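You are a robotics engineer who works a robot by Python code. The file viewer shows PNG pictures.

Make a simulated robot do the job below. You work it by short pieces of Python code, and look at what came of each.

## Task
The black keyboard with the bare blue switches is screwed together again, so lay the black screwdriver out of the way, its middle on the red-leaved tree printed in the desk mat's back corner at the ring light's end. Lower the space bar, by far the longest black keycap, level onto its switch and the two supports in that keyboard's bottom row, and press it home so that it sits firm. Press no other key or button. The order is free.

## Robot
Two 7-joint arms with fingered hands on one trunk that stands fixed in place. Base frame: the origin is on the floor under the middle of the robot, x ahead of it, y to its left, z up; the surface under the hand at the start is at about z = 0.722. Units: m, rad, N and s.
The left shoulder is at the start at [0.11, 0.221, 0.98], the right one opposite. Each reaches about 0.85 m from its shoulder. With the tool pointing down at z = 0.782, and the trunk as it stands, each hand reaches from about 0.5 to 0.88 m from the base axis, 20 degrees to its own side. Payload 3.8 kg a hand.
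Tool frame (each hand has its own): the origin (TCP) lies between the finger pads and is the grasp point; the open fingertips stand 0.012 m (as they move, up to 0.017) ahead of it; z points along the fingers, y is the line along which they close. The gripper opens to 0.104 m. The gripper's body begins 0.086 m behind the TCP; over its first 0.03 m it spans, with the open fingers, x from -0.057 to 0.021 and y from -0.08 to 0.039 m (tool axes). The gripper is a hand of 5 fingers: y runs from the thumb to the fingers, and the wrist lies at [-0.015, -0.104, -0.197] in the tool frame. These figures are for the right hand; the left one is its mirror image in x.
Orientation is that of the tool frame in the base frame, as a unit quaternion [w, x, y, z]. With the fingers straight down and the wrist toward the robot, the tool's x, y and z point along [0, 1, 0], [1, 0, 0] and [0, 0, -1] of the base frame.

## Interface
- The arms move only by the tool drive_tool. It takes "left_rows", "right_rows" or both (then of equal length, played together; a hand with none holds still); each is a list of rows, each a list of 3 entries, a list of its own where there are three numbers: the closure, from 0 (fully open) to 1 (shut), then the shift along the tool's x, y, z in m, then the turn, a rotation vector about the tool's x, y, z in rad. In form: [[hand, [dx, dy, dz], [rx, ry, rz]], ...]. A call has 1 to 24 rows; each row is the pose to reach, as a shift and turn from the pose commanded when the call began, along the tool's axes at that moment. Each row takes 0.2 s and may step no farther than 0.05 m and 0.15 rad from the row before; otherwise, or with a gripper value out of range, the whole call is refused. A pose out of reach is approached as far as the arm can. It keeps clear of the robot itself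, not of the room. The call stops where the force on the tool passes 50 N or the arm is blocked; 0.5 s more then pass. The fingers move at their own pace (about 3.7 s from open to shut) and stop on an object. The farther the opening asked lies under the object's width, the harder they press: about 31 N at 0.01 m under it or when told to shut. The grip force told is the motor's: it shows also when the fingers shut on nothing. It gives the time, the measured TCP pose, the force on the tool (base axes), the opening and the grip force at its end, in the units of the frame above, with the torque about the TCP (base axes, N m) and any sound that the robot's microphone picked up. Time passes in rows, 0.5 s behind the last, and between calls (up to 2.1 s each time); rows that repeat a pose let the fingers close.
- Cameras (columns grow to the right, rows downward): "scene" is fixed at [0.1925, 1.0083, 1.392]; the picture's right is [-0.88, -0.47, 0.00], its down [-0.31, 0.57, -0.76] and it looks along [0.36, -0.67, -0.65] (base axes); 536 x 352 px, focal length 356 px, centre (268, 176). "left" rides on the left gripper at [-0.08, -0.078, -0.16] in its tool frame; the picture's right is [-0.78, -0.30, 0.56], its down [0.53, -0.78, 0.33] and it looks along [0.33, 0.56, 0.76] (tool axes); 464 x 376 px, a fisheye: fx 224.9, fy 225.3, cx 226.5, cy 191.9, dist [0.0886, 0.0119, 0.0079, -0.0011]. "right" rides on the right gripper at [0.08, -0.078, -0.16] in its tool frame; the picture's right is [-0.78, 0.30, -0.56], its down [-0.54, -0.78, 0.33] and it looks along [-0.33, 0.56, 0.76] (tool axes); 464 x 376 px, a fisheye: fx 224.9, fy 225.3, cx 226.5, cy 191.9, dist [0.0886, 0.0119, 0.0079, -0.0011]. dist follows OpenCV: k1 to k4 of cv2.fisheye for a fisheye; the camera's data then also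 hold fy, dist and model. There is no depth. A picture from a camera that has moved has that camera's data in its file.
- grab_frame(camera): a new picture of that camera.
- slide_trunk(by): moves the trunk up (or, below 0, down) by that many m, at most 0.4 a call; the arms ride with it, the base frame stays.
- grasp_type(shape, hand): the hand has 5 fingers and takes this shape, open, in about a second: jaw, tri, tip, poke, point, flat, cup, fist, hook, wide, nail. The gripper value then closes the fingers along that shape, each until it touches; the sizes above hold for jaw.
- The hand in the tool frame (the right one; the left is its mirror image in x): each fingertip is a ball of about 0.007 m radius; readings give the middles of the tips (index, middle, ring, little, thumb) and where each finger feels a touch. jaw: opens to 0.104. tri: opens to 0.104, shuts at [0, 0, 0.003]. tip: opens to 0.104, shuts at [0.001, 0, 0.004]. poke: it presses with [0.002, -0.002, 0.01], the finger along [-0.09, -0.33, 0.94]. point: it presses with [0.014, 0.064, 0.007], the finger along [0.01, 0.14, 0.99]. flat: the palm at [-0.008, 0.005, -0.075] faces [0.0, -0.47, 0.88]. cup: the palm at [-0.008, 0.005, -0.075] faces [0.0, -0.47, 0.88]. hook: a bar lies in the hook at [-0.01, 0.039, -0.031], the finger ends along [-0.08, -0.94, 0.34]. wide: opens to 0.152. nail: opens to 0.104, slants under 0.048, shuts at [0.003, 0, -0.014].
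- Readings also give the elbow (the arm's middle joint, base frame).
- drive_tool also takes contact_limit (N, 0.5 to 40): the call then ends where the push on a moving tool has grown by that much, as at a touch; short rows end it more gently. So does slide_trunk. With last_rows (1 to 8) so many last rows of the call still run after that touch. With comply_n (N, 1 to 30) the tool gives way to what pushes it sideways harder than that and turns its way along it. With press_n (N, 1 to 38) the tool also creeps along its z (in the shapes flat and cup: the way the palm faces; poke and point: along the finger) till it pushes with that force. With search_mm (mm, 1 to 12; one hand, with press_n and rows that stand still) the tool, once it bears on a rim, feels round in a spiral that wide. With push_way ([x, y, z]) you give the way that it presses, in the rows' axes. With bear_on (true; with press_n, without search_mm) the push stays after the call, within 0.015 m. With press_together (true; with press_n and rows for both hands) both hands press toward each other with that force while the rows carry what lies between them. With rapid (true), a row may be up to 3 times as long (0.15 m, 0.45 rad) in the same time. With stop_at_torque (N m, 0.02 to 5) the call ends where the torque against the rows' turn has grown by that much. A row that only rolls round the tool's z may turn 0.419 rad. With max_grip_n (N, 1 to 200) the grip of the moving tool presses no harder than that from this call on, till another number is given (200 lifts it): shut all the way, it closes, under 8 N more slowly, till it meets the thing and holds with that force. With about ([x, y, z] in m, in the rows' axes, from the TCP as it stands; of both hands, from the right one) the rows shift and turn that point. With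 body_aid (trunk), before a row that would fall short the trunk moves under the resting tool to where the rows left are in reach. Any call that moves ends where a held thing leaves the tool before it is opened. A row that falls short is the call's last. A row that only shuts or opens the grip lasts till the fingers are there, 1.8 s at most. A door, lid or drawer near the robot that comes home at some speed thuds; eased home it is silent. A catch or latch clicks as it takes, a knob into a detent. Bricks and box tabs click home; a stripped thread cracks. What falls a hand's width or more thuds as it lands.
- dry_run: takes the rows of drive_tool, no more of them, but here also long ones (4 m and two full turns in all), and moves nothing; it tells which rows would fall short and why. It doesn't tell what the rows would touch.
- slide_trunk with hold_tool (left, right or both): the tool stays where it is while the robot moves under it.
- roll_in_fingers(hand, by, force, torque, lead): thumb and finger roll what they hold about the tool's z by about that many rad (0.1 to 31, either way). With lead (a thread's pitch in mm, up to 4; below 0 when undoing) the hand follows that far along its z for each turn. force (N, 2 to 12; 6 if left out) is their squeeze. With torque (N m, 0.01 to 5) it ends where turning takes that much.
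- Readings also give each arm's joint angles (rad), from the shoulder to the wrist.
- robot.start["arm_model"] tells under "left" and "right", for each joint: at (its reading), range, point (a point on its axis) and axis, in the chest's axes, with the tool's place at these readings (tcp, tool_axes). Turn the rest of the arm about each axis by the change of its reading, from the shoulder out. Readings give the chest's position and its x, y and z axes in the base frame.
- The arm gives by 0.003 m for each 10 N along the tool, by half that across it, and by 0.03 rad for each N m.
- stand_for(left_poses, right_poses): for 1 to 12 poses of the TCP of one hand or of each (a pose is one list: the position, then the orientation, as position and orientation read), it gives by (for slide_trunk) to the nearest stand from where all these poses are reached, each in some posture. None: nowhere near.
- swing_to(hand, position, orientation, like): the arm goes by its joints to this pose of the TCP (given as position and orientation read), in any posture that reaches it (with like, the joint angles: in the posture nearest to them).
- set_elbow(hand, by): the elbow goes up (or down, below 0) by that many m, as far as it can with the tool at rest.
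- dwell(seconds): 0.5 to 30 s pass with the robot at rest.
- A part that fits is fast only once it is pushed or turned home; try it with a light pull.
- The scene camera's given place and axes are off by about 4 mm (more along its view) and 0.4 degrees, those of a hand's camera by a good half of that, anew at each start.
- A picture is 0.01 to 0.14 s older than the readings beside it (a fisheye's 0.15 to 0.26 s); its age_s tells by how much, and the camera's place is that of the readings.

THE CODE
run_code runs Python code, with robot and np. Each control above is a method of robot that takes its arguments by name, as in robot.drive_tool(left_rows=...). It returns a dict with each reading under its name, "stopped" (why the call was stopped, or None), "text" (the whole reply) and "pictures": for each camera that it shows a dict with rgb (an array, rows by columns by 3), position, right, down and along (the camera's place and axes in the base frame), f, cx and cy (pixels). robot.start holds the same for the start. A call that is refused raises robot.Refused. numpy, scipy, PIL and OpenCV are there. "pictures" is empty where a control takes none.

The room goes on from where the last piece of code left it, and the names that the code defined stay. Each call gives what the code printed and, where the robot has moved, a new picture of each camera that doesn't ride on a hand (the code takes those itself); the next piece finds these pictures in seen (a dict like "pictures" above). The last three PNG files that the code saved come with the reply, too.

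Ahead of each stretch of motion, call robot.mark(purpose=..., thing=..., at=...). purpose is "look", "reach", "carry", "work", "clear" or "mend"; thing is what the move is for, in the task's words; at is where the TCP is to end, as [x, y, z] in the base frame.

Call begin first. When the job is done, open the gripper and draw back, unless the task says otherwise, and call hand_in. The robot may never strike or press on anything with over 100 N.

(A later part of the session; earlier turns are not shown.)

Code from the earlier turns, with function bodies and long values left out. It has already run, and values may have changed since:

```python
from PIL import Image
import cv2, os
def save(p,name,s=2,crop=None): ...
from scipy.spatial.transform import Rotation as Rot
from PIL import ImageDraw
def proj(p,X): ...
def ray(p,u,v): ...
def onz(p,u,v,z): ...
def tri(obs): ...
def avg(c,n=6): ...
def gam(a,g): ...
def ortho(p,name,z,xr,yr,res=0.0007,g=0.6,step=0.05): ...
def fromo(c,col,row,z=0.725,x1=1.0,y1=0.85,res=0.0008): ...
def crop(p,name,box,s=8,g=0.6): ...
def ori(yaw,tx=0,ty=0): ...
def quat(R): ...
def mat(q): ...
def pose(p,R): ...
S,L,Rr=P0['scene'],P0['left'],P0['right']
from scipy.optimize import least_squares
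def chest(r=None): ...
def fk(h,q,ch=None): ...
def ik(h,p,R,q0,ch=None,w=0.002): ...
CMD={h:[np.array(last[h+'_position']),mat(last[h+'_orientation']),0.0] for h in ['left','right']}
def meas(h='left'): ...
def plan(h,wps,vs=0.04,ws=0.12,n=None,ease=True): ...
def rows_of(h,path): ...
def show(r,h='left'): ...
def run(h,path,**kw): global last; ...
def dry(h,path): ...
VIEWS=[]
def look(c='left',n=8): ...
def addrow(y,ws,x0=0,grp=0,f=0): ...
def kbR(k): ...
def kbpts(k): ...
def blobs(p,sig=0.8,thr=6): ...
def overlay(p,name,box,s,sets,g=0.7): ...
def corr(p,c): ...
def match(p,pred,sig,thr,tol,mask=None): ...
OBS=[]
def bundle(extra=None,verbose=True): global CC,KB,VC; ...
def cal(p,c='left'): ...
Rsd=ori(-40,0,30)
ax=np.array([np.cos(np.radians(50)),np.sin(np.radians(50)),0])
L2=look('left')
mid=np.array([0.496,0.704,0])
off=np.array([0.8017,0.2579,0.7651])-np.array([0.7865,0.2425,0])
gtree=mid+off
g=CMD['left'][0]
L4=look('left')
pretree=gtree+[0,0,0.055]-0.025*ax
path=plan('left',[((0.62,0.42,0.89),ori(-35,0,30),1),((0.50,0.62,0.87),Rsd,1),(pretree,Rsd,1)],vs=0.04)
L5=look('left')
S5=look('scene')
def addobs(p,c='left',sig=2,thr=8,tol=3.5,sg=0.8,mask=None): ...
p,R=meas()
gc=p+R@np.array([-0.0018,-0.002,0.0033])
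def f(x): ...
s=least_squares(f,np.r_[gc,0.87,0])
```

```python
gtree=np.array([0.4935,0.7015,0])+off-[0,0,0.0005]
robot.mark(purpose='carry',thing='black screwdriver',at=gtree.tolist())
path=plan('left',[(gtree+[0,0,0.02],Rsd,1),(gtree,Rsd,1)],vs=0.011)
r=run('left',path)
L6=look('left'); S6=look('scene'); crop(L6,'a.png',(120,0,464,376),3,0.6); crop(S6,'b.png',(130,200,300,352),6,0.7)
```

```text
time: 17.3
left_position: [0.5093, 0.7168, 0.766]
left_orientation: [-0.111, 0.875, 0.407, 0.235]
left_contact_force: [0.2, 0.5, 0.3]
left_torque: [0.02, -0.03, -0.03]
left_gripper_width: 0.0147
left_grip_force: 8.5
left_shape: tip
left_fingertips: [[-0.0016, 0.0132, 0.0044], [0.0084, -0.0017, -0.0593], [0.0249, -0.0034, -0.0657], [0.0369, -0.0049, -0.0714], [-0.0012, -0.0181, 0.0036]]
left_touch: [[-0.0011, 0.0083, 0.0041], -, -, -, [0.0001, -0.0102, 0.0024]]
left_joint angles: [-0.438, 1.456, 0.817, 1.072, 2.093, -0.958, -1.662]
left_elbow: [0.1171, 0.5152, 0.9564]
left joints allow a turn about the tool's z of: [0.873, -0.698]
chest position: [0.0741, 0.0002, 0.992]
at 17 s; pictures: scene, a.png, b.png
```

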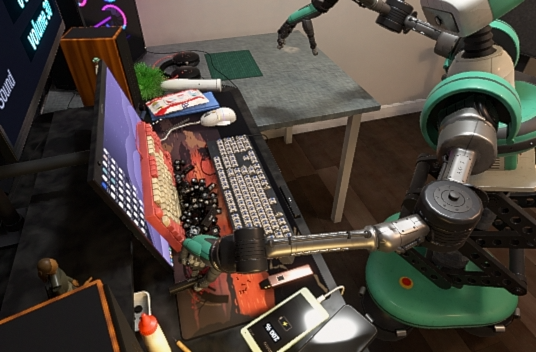

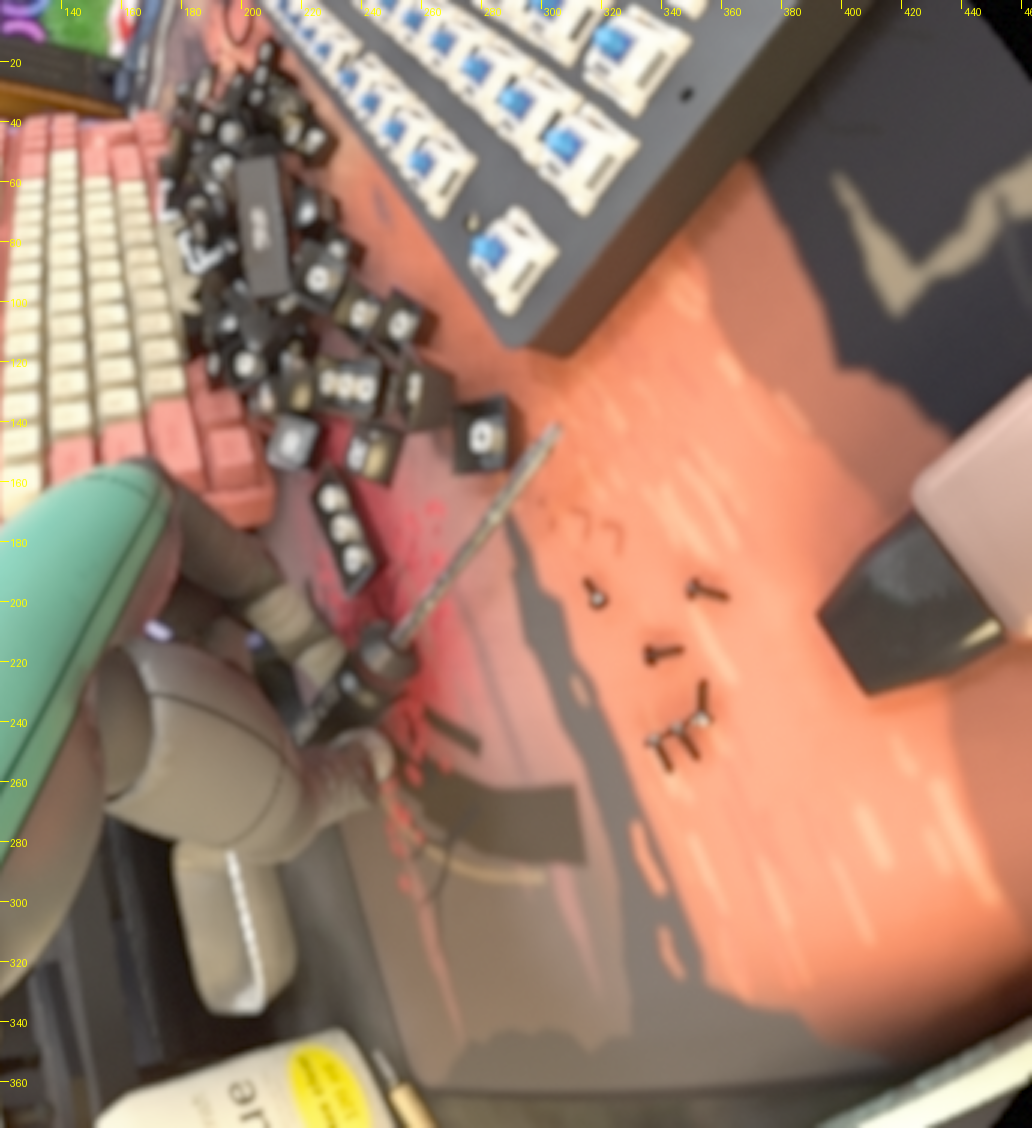

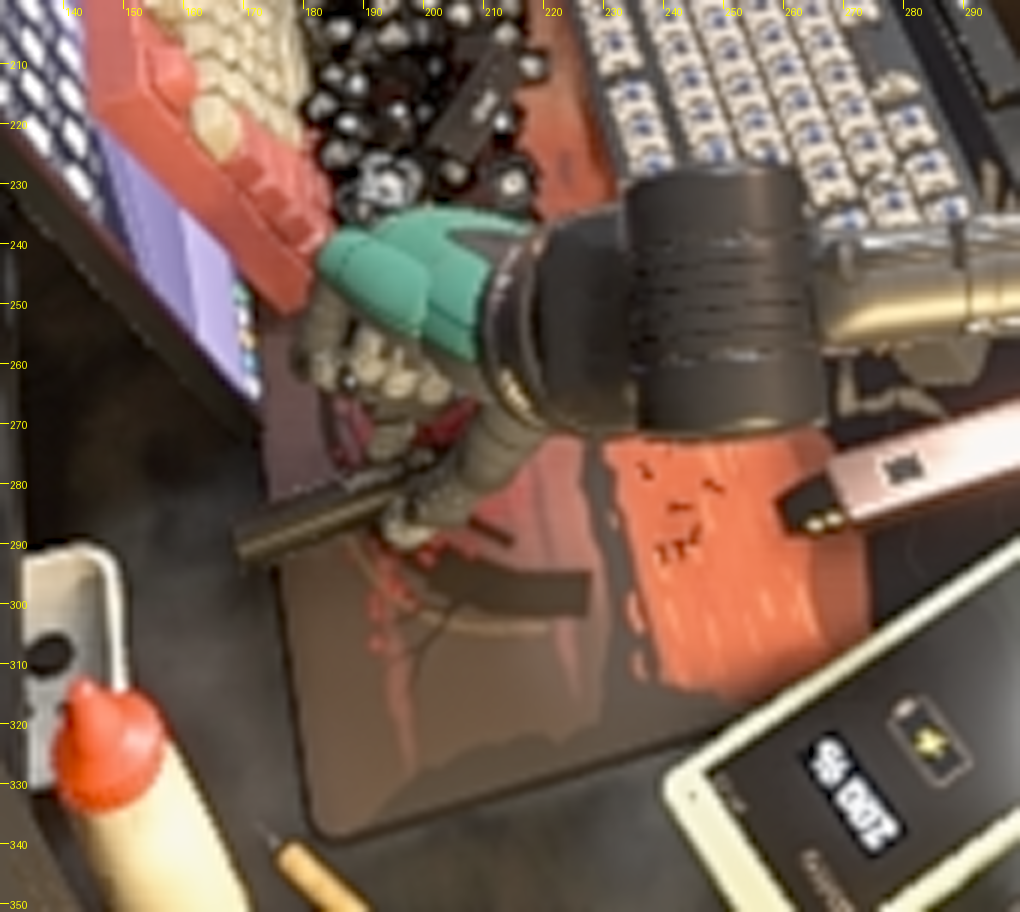

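```python
print('label',tri([(cal(S),289.3,199),(cal(L),289.8,182.8)]))
uu=np.array([np.cos(KB[3]),np.sin(KB[3]),0]); vv=np.array([-uu[1],uu[0],0]); zz=np.array([0,0,1.])
yawb=np.degrees(KB[3])+90
barc=tri([(cal(S),289.3,199),(cal(L),289.8,182.8)])[0]
prebar=np.array([barc[0],barc[1],0.815])
g=gtree-[0,0,0.0012]
robot.mark(purpose='clear',thing='black screwdriver',at=(g+[0,0,0.05]-0.015*ax).tolist())
path=[(g,Rsd,1),(g,Rsd,0.72),(g,Rsd,0.72),(g+[0,0,0.006],Rsd,0.70),(g+[0,0,0.022]-0.003*ax,Rsd,0.70),(g+[0,0,0.05]-0.015*ax,Rsd,0.70)]
sv=CMD['left']; CMD['left']=list(path[-1])
path2=plan('left',[((0.47,0.62,0.86),ori(-18,0,22),0.6),((0.44,0.48,0.85),ori(25,0,6),0.5),(prebar,ori(yawb),0.5)],vs=0.04,ws=0.12)
CMD['left']=sv
print(len(path2)); t=robot.dry_run(left_rows=rows_of('left',path[-2:]+path2))['text']; print(t)
r=run('left',path)
if t.startswith('every row'):
    robot.mark(purpose='reach',thing='space bar',at=[float(barc[0]),float(barc[1]),0.763])
    r=run('left',path2)
L7=look('left',12); S7=look('scene'); crop(L7,'a.png',(0,0,464,376),3,0.6); crop(S7,'b.png',(130,150,350,352),5,0.7)
```

```text
label (array([0.44  , 0.4119, 0.7576]), [array([0.1, 0.1]), array([-0.1, -0.3])])
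18
every row is in reach
left fingertips at the last pose, as now bent (base frame): [[0.451, 0.42, 0.812], [0.434, 0.416, 0.875], [0.42, 0.426, 0.882], [0.411, 0.434, 0.887], [0.429, 0.399, 0.813]]
time: 19.8
left_position: [0.5006, 0.706, 0.8147]
left_orientation: [-0.111, 0.875, 0.407, 0.235]
left_contact_force: [0.3, -0.2, 0.6]
left_torque: [-0.05, 0.01, 0.01]
left_gripper_width: 0.0305
left_grip_force: 0.0
left_shape: tip
left_fingertips: [[0.0002, 0.0225, 0.004], [0.0088, -0.0039, -0.0479], [0.0252, -0.0068, -0.0549], [0.0357, -0.0082, -0.062], [0.0001, -0.0242, 0.0031]]
left_joint angles: [-0.382, 1.389, 0.986, 1.18, 1.876, -1.101, -1.515]
left_elbow: [0.103, 0.512, 0.9454]
left joints allow a turn about the tool's z of: [1.745, -4.014]
chest position: [0.0739, -0.0, 0.992]
time: 23.8
left_position: [0.4395, 0.4122, 0.8174]
left_orientation: [0.0, 0.386, 0.922, 0.0]
left_contact_force: [0.6, -0.4, 0.0]
left_torque: [0.01, -0.03, 0.01]
left_gripper_width: 0.0511
left_grip_force: 0.1
left_shape: tip
left_fingertips: [[0.0, 0.0328, 0.0042], [0.0088, -0.0039, -0.0479], [0.0252, -0.0068, -0.0549], [0.0357, -0.0082, -0.062], [-0.0007, -0.0336, 0.0033]]
left_joint angles: [-0.522, 1.3, 1.072, 2.412, 0.948, -1.66, 1.288]
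left_elbow: [0.0763, 0.5087, 0.937]
left joints allow a turn about the tool's z of: [4.189, -0.698]
chest position: [0.0719, -0.0005, 0.9965]
at 24 s; pictures: scene, a.png, b.png
```

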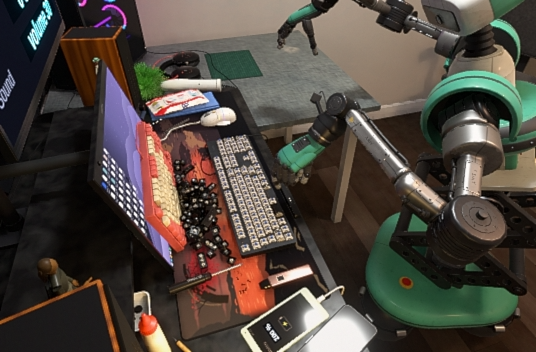

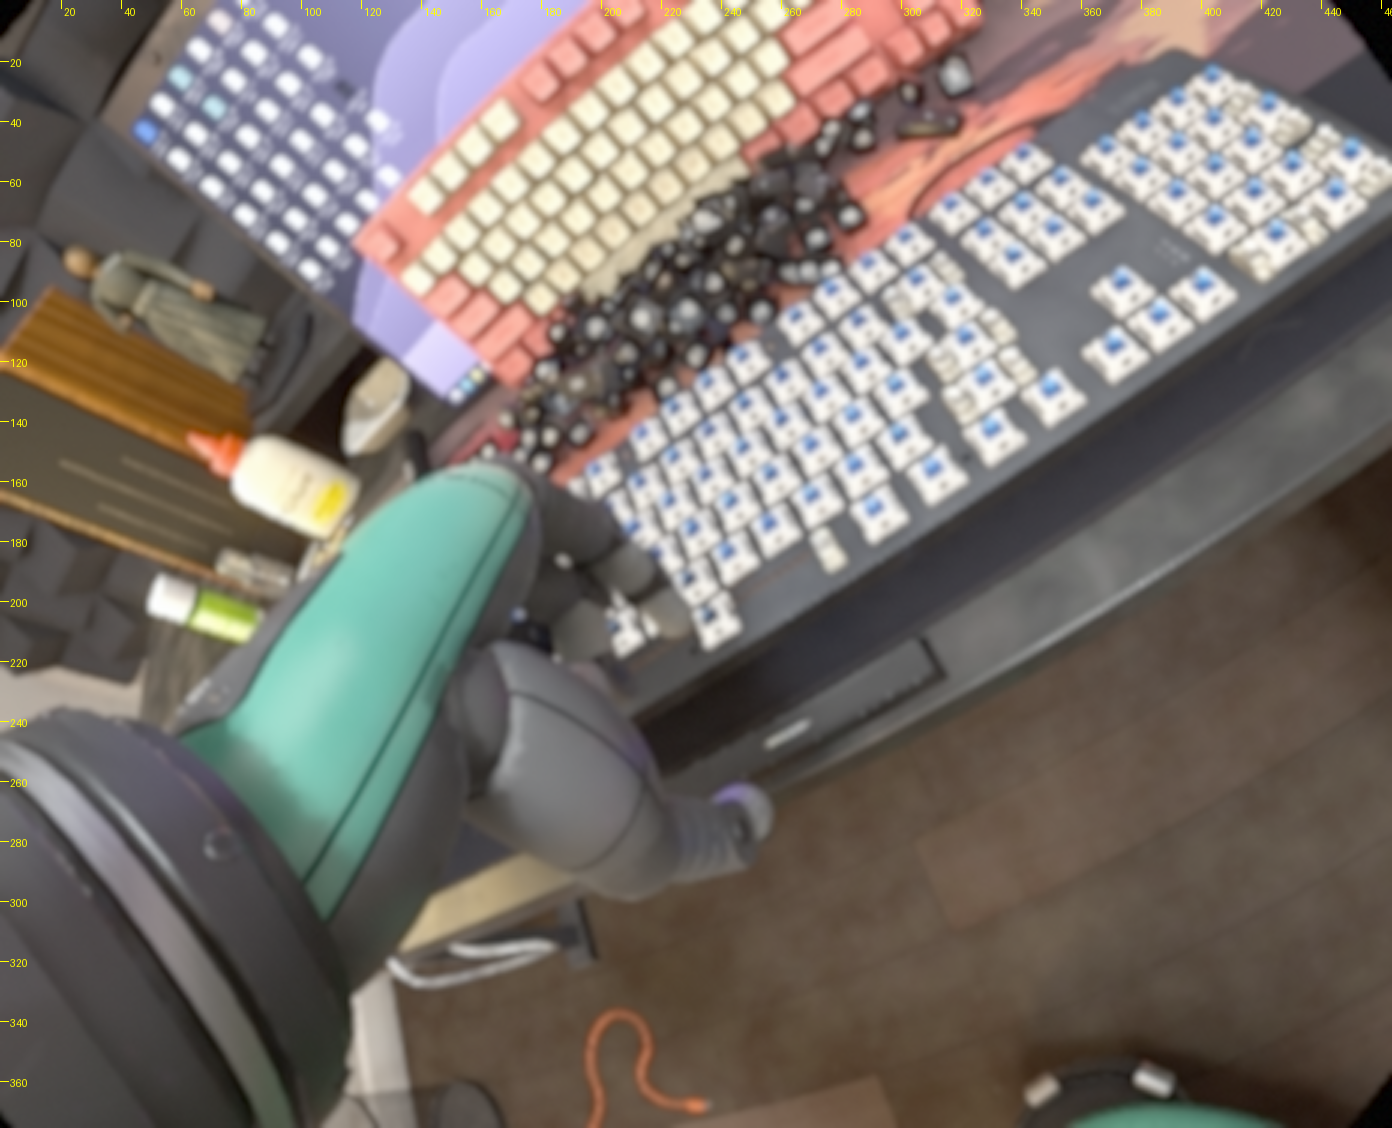

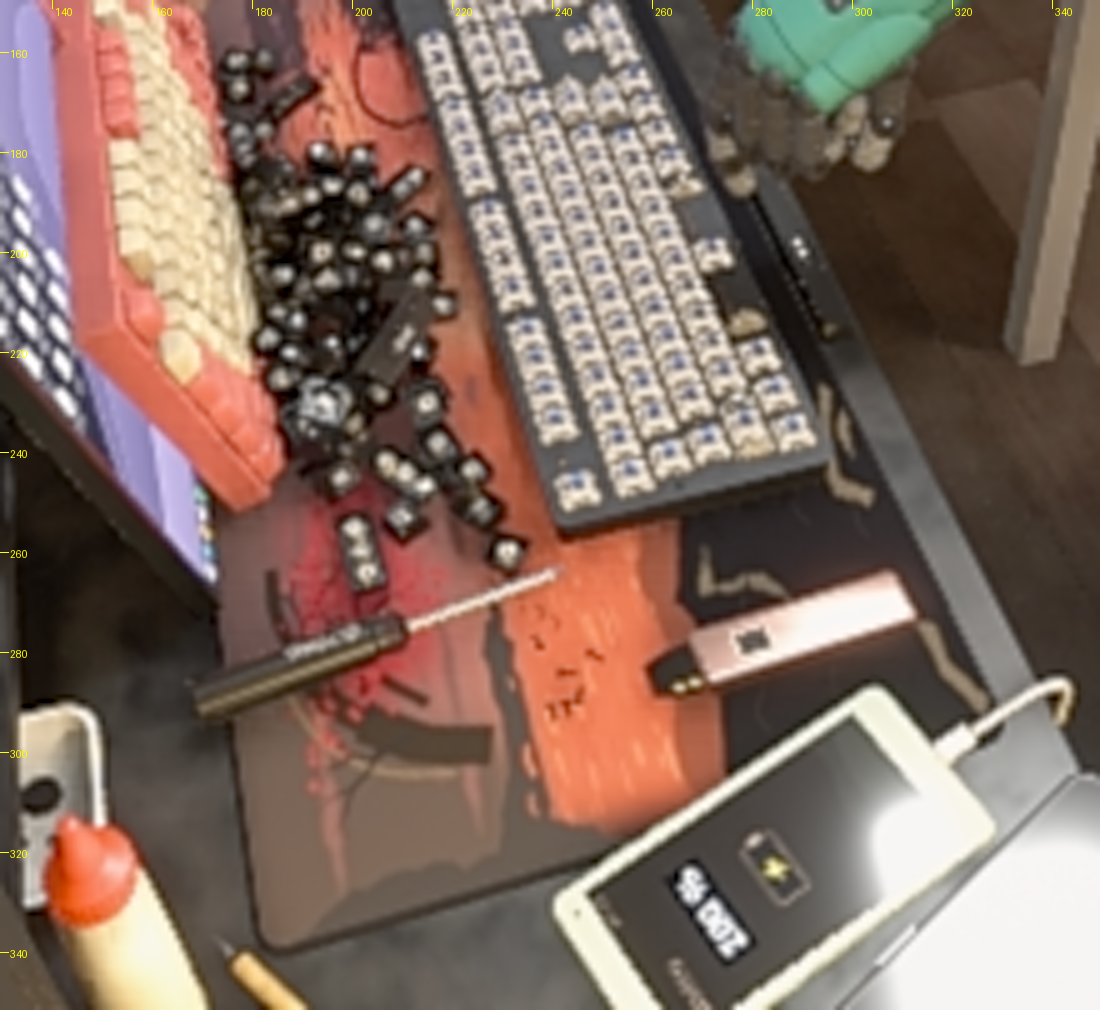

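```python
addobs(L7,sig=1.3,thr=6,tol=3,sg=0.5)
bundle()
uu=np.array([np.cos(KB[3]),np.sin(KB[3]),0]); vv=np.array([-uu[1],uu[0],0])
O=np.array([KB[0],KB[1],0]); 
def K(u,v,z): return O+np.multiply.outer(u,uu)+np.multiply.outer(v,vv)+np.multiply.outer(z,zz)
def toK(X): X=np.asarray(X); return np.array([(X-O)@uu,(X-O)@vv,X[...,2]]).T*1000
print('label',toK(tri([(cal(S),289.3,199),(cal(L),289.8,182.8),(cal(L7),262.3,244)])[0]))
def orthoK(p,z,ur,vr,res=0.00015,g=0.6,step=0.01,gain=1):
    us=np.arange(ur[0],ur[1],res); vs=np.arange(vr[1],vr[0],-res); V,U=np.meshgrid(vs,us,indexing='ij')
    uv=proj(p,K(U,V,np.full_like(U,z))).astype(np.float32)
    o=cv2.remap(p['rgb'].astype(np.float32),uv[...,0],uv[...,1],cv2.INTER_CUBIC)*gain
    im=Image.fromarray(gam(o,g)); d=ImageDraw.Draw(im,'RGBA')
    for v in np.arange(np.ceil(vr[0]/step)*step,vr[1],step):
        r=(vr[1]-v)/res; d.line([(0,r),(im.width,r)],fill=(0,255,255,35)); d.text((2,r),'%d'%round(v*1000),fill=(255,255,0))
    for u in np.arange(np.ceil(ur[0]/step)*step,ur[1],step):
        c=(u-ur[0])/res; d.line([(c,0),(c,im.height)],fill=(0,255,255,35)); d.text((c,2),'%d'%round(u*1000),fill=(255,255,0))
    return im
def stack(ims,name):
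    o=Image.new('RGB',(max(i.width for i in ims),sum(i.height for i in ims))); y=0
    for i in ims: o.paste(i,(0,y)); y+=i.height
    o.save(name)
stack([orthoK(cal(p),0.7585,(-0.08,0.08),(-0.075,-0.025),0.00012,g=0.8,gain=2.5) for p in (S,L,L7)],'a.png')
q=dict(L7); q['rgb']=L7['rgb']*1.6
crop(q,'b.png',(215,165,335,275),11,0.8)
```

```text
kb [0.472  0.4471 0.777 ] [-45.3637   0.2063  -0.1135] 18.999519774697013 [-0.0095 -0.0044  0.0152] sd [0.0007 0.0005 0.0014] [0.0659 0.1618 0.0958]
[[ 0.0013  0.0007 -0.0033 -0.0026  0.0056  0.0068]
 [ 0.0002 -0.0022  0.0025 -0.0032  0.     -0.0014]
 [ 0.0001  0.0003 -0.0008  0.0006 -0.0011 -0.0006]]
sd left [0.0011 0.0005 0.0012 0.0014 0.0018 0.0012]
scene 93 0.22 [ 0.      0.     -0.     -0.0001  0.0002  0.0003]
left 101 0.28 [-0.      0.0003 -0.0004 -0.0001  0.0006  0.0008]
left 13 0.13 [ 0.  0. -0. -0.  0.  0.]
right 17 0.1 [ 0.      0.     -0.      0.0001 -0.0001 -0.0001]
left 8 0.61 [-0.     -0.0001  0.0001  0.0001 -0.0001 -0.    ]
left 21 0.16 [ 0.      0.0001  0.     -0.      0.      0.0001]
left 36 0.24 [ 0.     -0.0003  0.0002  0.0002  0.0001  0.0001]
left 81 0.22 [ 0.     -0.0002  0.0001 -0.0005 -0.0007 -0.0011]
label [  3.8475 -47.8795 757.0673]
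at 24 s; pictures: a.png, b.png
```

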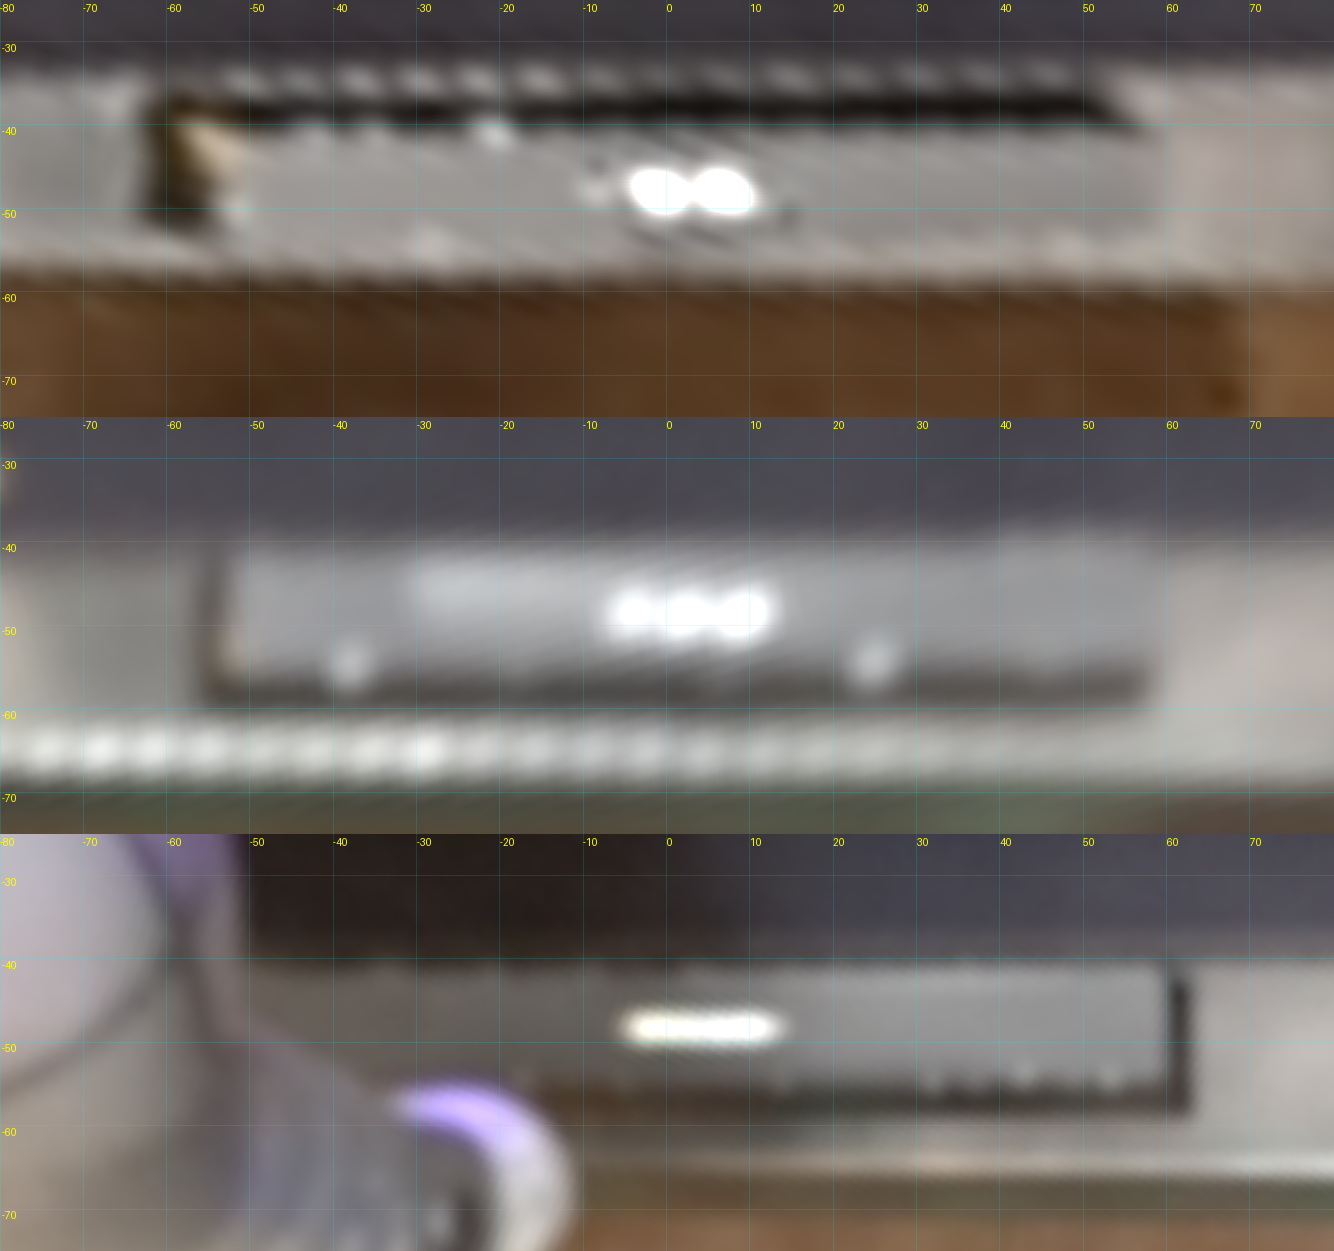

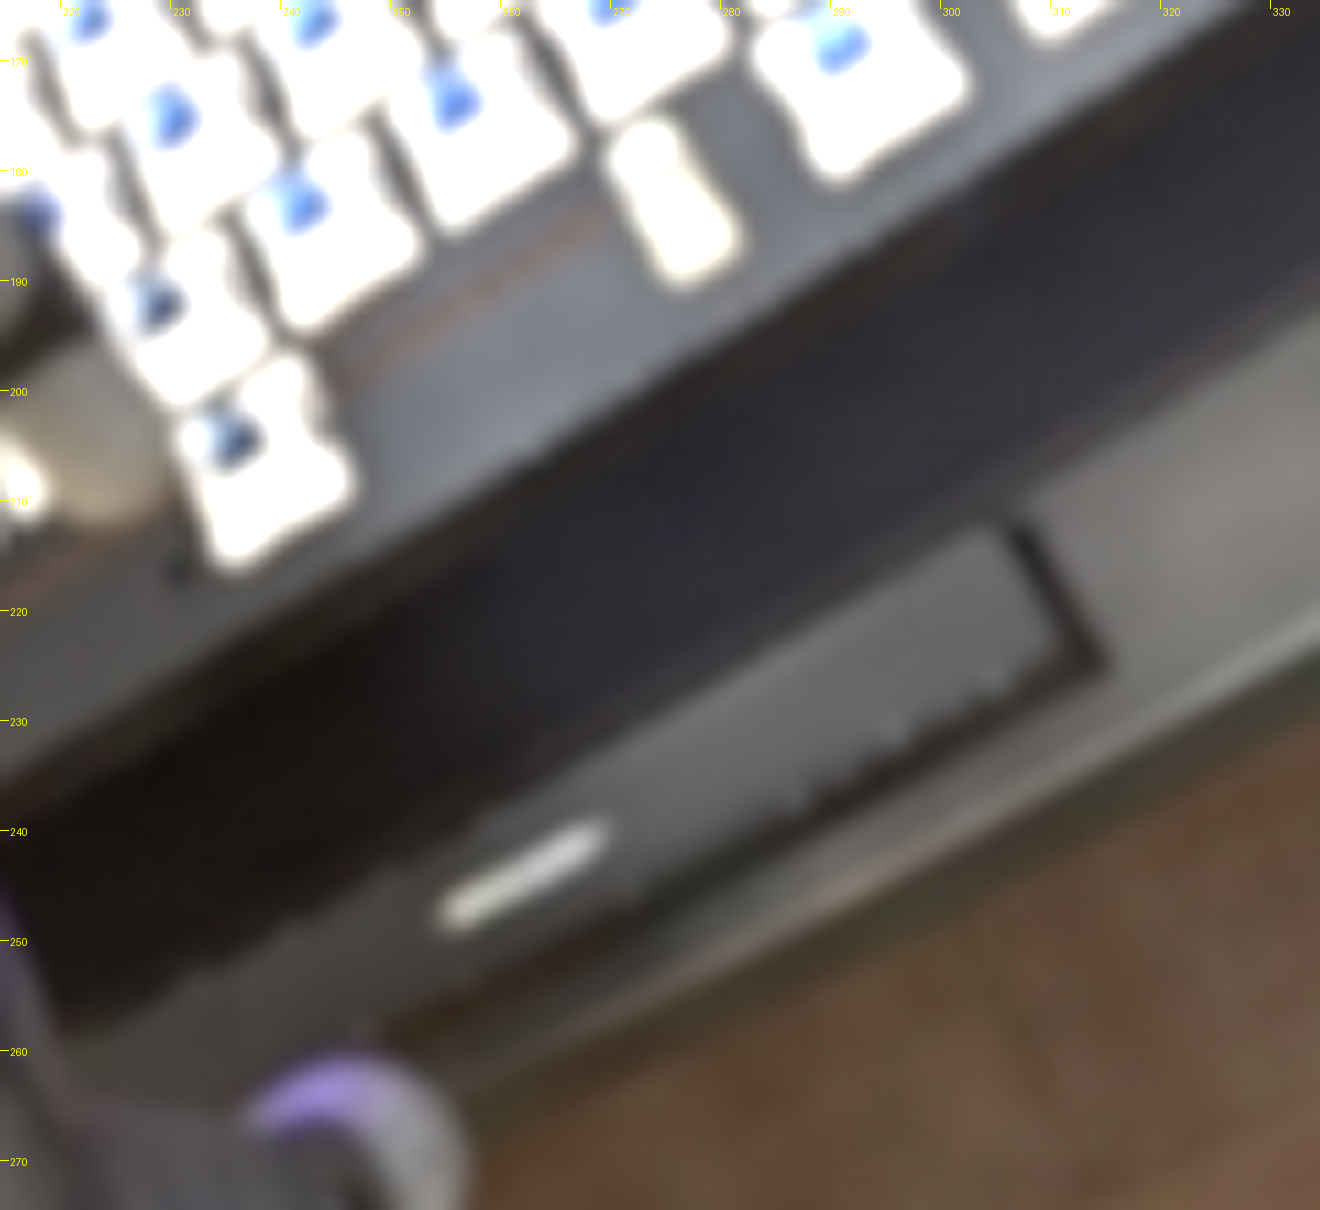

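```python
last=robot.grasp_type(shape='tri',hand='left'); show(last); CMD['left'][2]=0
L8=look('left',12)
def toolcam(p,r):
    t=np.array(r['left_position']); R=mat(r['left_orientation']); q=dict(p)
    q['position']=R.T@(p['position']-t)
    for k in ('right','down','along'): q[k]=R.T@p[k]
    return q
def rd(p): return [v[2] for v in VIEWS if v[1] is p][0]
def side(p,x0=0,res=0.0002):
    q=toolcam(cal(p),rd(p)); ys=np.arange(-0.06,0.08,res); zs=np.arange(-0.06,0.025,res); Z,Y=np.meshgrid(zs,ys,indexing='ij')
    uv=proj(q,np.stack([np.full_like(Y,x0),Y,Z],-1)).astype(np.float32)
    im=Image.fromarray(gam(cv2.remap(p['rgb'].astype(np.float32),uv[...,0],uv[...,1],cv2.INTER_CUBIC),0.6)); d=ImageDraw.Draw(im,'RGBA')
    for y in np.arange(-.06,.08,.01): c=(y+.06)/res; d.line([(c,0),(c,im.height)],fill=(0,255,255,40)); d.text((c,0),'%d'%round(y*1000),fill='yellow')
    for z in np.arange(-.06,.025,.01): c=(z+.06)/res; d.line([(0,c),(im.width,c)],fill=(0,255,255,40)); d.text((0,c),'%d'%round(z*1000),fill='yellow')
    for i in (0,4):
        t=rd(p)['left_fingertips'][i]; c=((t[1]+.06)/res,(t[2]+.06)/res); d.ellipse([c[0]-3,c[1]-3,c[0]+3,c[1]+3],outline='red')
    return im
stack([side(L2),side(L7)],'a.png')
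stack([orthoK(cal(p),z,(-0.08,0.08),(-0.035,0.028),0.00014,g=0.8) for p,z in ((L,0.769),(L8,0.769),(L8,0.779))],'b.png')
crop(L2,'c.png',(310,255,440,376),9,1.3)
```

```text
time: 24.7
left_position: [0.4395, 0.4124, 0.8174]
left_orientation: [0.0, 0.386, 0.922, -0.001]
left_contact_force: [-0.1, -0.3, 0.2]
left_torque: [0.0, -0.02, 0.01]
left_gripper_width: 0.1019
left_grip_force: 0.1
left_shape: tri
left_fingertips: [[-0.0077, 0.0579, 0.0026], [0.0095, 0.0553, 0.0035], [0.0252, -0.0068, -0.0549], [0.0357, -0.0082, -0.062], [0.0006, -0.0588, 0.0019]]
left_joint angles: [-0.522, 1.3, 1.073, 2.412, 0.949, -1.66, 1.286]
left_elbow: [0.0784, 0.5069, 0.9384]
chest position: [0.0719, -0.0005, 0.9965]
at 25 s; pictures: scene, a.png, b.png, c.png
```

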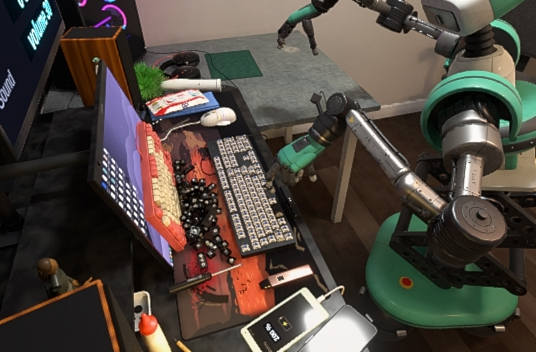

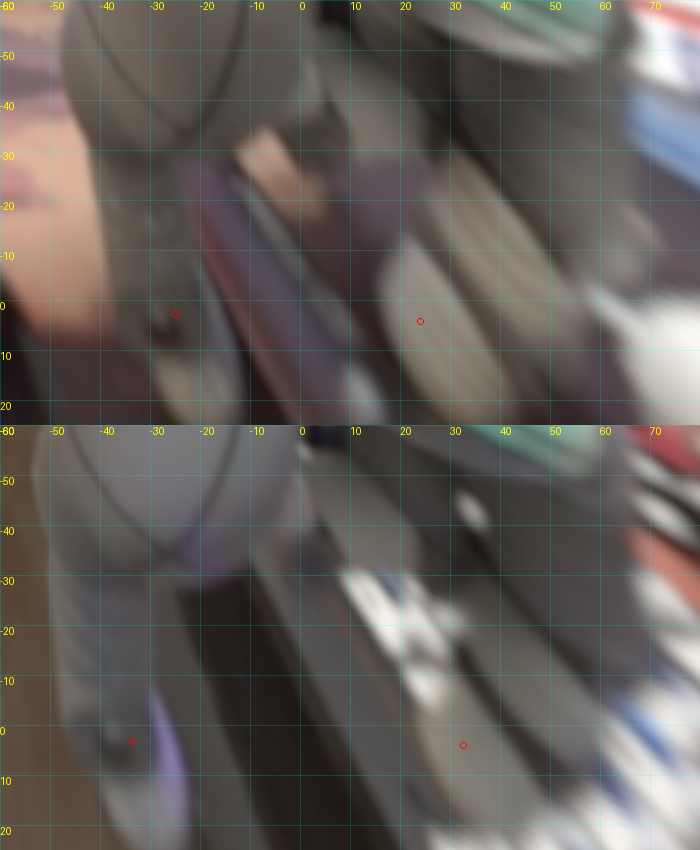

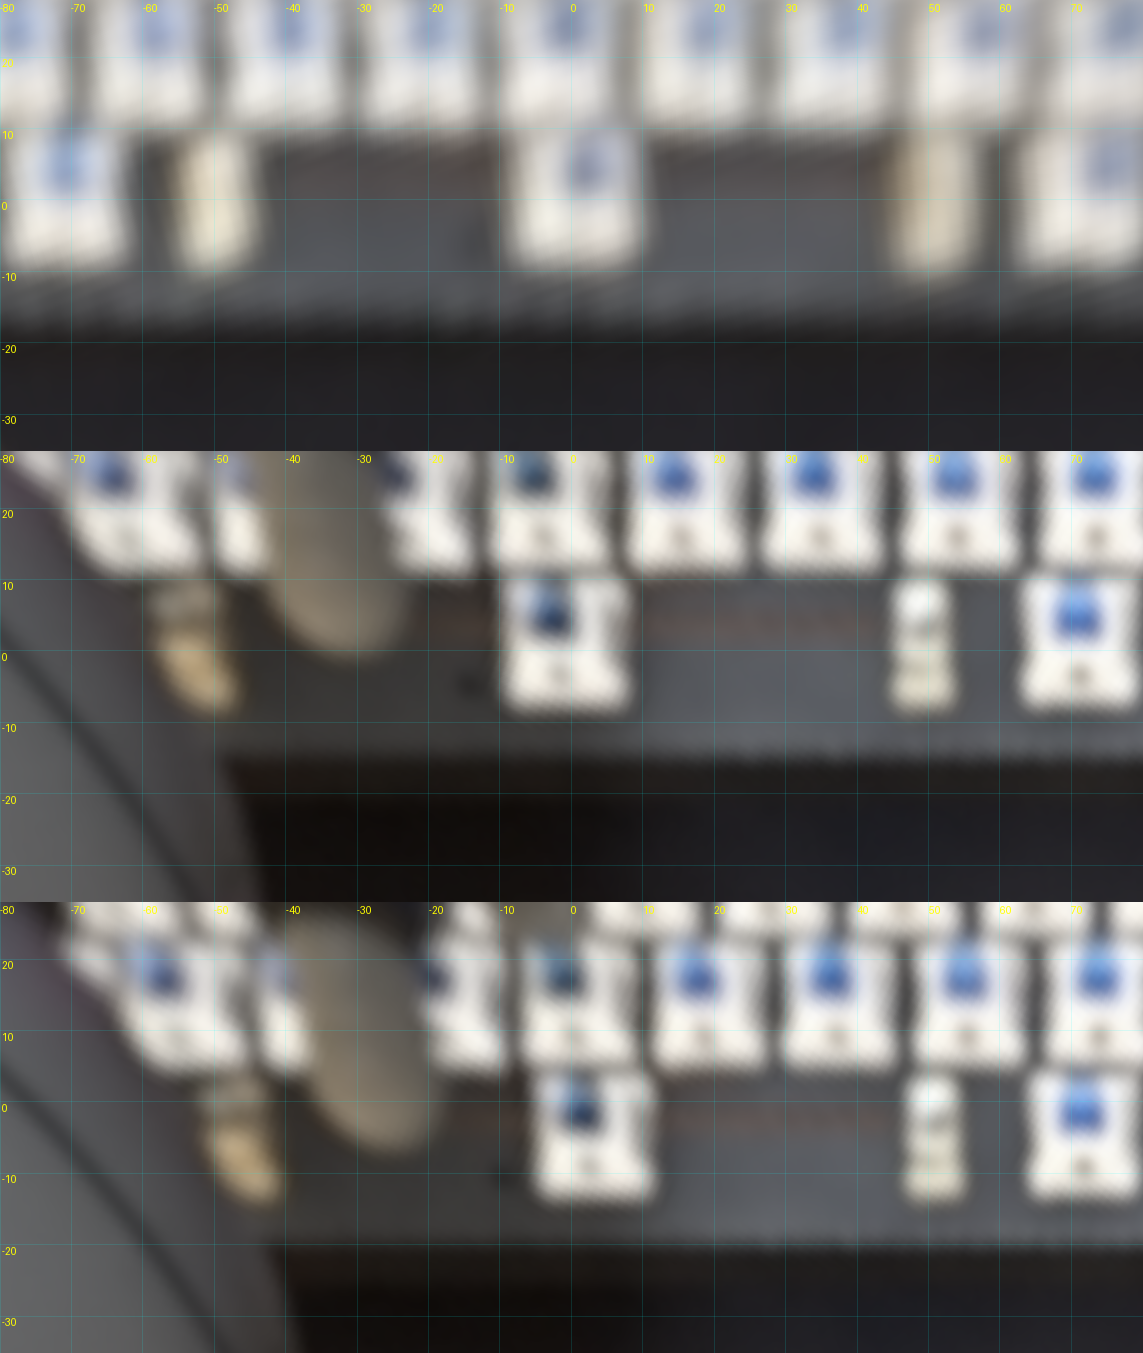

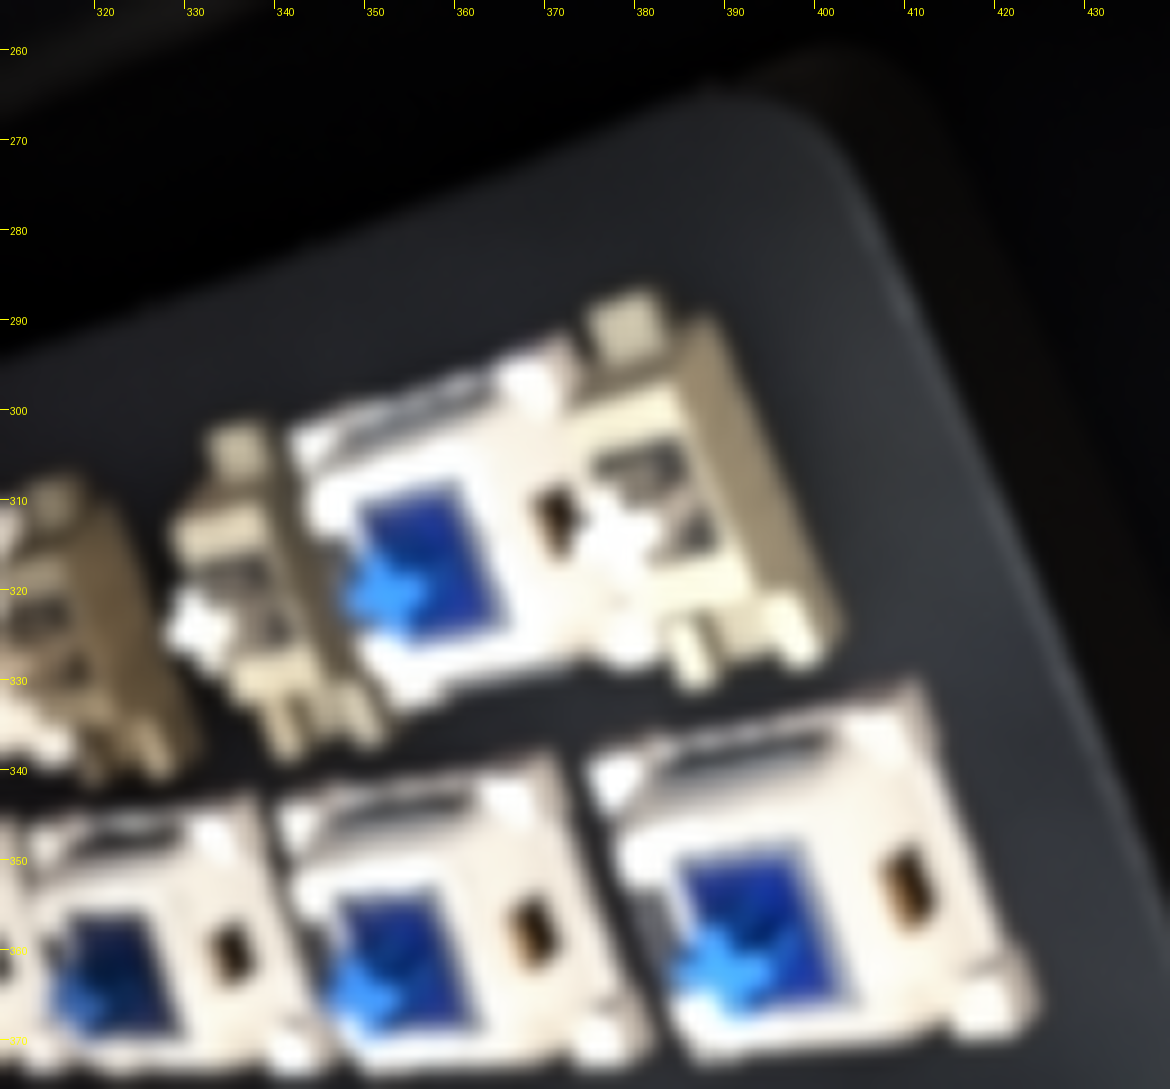

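```python
def rebase(h='left'): CMD[h]=[*meas(h),CMD[h][2]]
def st():
    p,R=meas(); print('TCP K',toK(p).round(1),'rot',np.degrees(Rot.from_matrix(Rb.T@R).as_rotvec()).round(2))
yawb=np.degrees(KB[3])+90; Rb=ori(yawb)
rebase()
ub,vb=0.0037,-0.048
robot.mark(purpose='reach',thing='space bar',at=K(ub,vb,0.764).tolist())
path=[(K(ub,vb,z),Rb,g) for z,g in zip(np.linspace(0.8165,0.796,14),np.minimum(0.78,np.linspace(0.1,0.85,14)))]+[(K(ub,vb,z),Rb,0.78) for z in (0.792,0.786,0.779,0.773,0.770)]
r=run('left',path); st()
L9=look('left',12); S9=look('scene'); crop(L9,'a.png',(160,100,380,310),6,0.6); crop(S9,'b.png',(240,140,330,250),9,0.6)
```

```text
time: 29.0
left_position: [0.4422, 0.4104, 0.7715]
left_orientation: [0.002, 0.386, 0.923, 0.002]
left_contact_force: [-0.4, 0.5, 5.2]
left_torque: [0.13, -0.1, 0.08]
left_gripper_width: 0.0233
left_grip_force: 0.1
left_shape: tri
left_fingertips: [[-0.0084, 0.0186, 0.0041], [0.0092, 0.0179, 0.0025], [0.0252, -0.0068, -0.0549], [0.0357, -0.0082, -0.062], [0.0011, -0.0182, 0.003]]
left_touch: [-, [0.0086, 0.0328, 0.001], -, -, -]
left_joint angles: [-0.63, 1.29, 1.0, 2.416, 0.826, -1.543, 1.354]
left_elbow: [0.0714, 0.5064, 0.9385]
left joints allow a turn about the tool's z of: [4.189, -1.571]
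chest position: [0.0716, -0.0008, 0.9964]
TCP K [  5.1 -47.  771.5] rot [-0.3  -0.12  0.03]
at 29 s; pictures: scene, a.png, b.png
```

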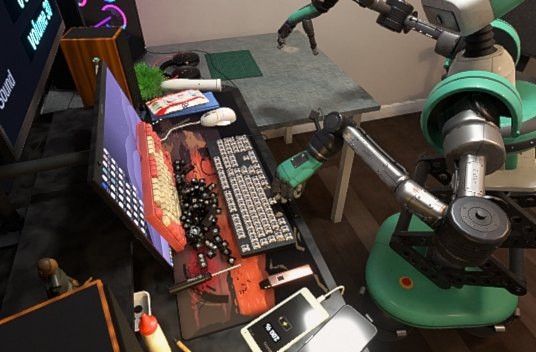

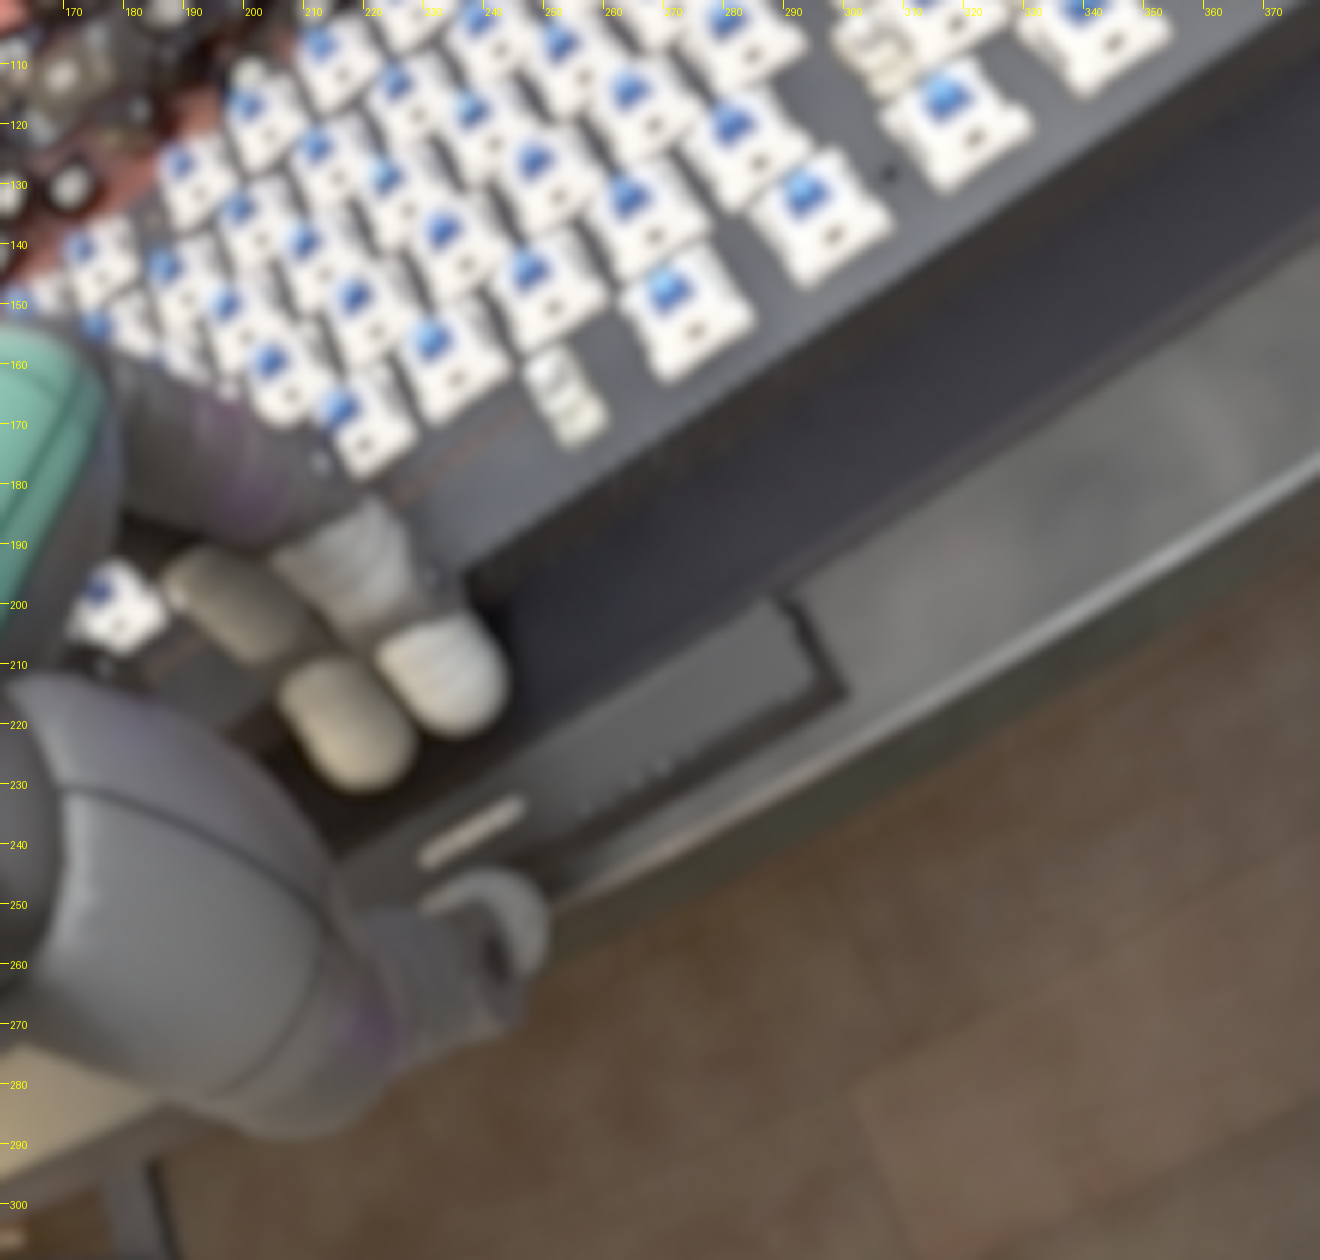

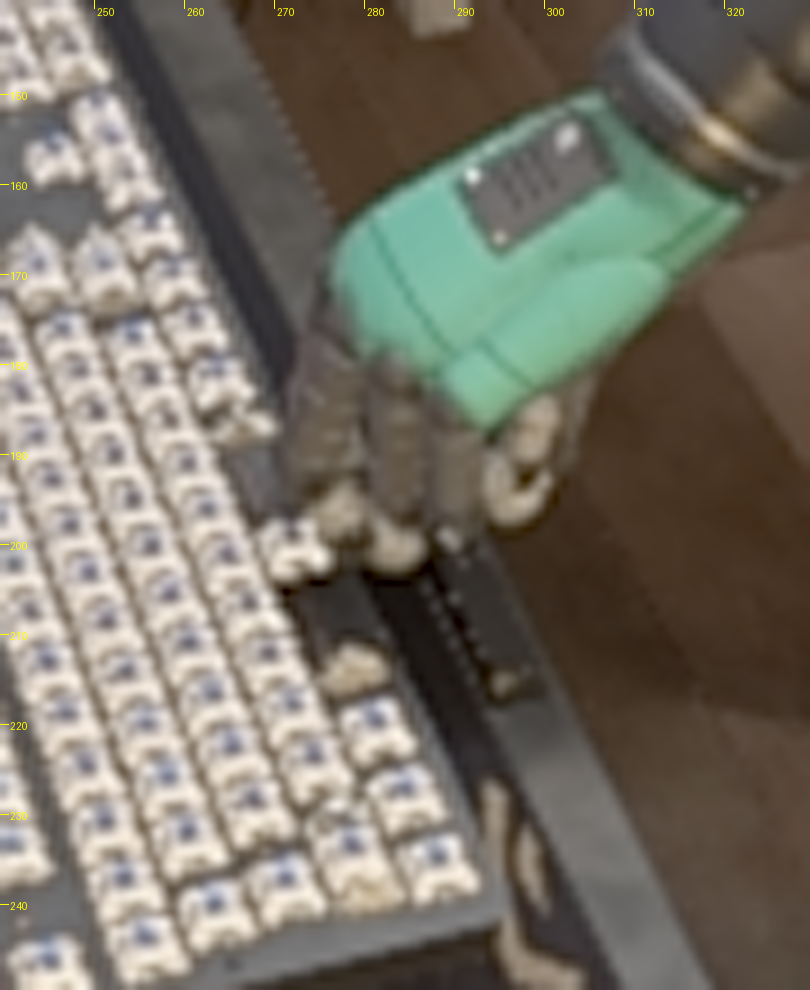

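```python
q=toolcam(cal(L9),rd(L9))
def onx(q,u,v,x):
    d=ray(q,u,v); return q['position']+d*(x-q['position'][0])/d[0]
print('tips px',proj(q,np.array(last['left_fingertips'])).round(1))
for nm,px in [('DIP pin',(231.5,195.3)),('PIP pin',(212.8,176.2))]:
    for x in (-0.014,-0.016,-0.018,-0.02): print(nm,x,(onx(q,*px,x)*1000).round(1))
for x in (-0.006,-0.008,-0.01): print('thumb pin',(onx(q,242,258,x)*1000).round(1))
overlay(L9,'a.png',(170,150,270,280),9,[(proj(q,np.array(last['left_fingertips'])),'red'),(proj(q,[0.0086,0.0328,0.001]),'lime')],0.5)
crop(S,'b.png',(265,0,335,65),14,0.6)
crop(S,'c.png',(295,100,385,185),12,0.6)
m=match(L9,proj(cal(L9),kbpts(KB)),1.6,8,3); e=m[:,1:]-proj(cal(L9),kbpts(KB))[m[:,0].astype(int)]; print(len(m),np.median(e,0))
```

```text
tips px [[232.9 214.6]
 [217.  224.3]
 [161.7 246.8]
 [145.  253.1]
 [236.9 256.7]]
DIP pin -0.014 [-14.   36.7   4.1]
DIP pin -0.016 [-16.   33.5  -0.7]
DIP pin -0.018 [-18.   30.2  -5.5]
DIP pin -0.02 [-20.   26.9 -10.3]
PIP pin -0.014 [-14.   48.4 -19.7]
PIP pin -0.016 [-16.   44.8 -23.8]
PIP pin -0.018 [-18.   41.2 -27.9]
PIP pin -0.02 [-20.   37.6 -32. ]
thumb pin [ -6.  -23.3  -3.2]
thumb pin [ -8.  -24.6  -7.3]
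thumb pin [-10.  -26.  -11.4]
70 [ 0.7947 -2.2083]
at 29 s; pictures: a.png, b.png, c.png
```

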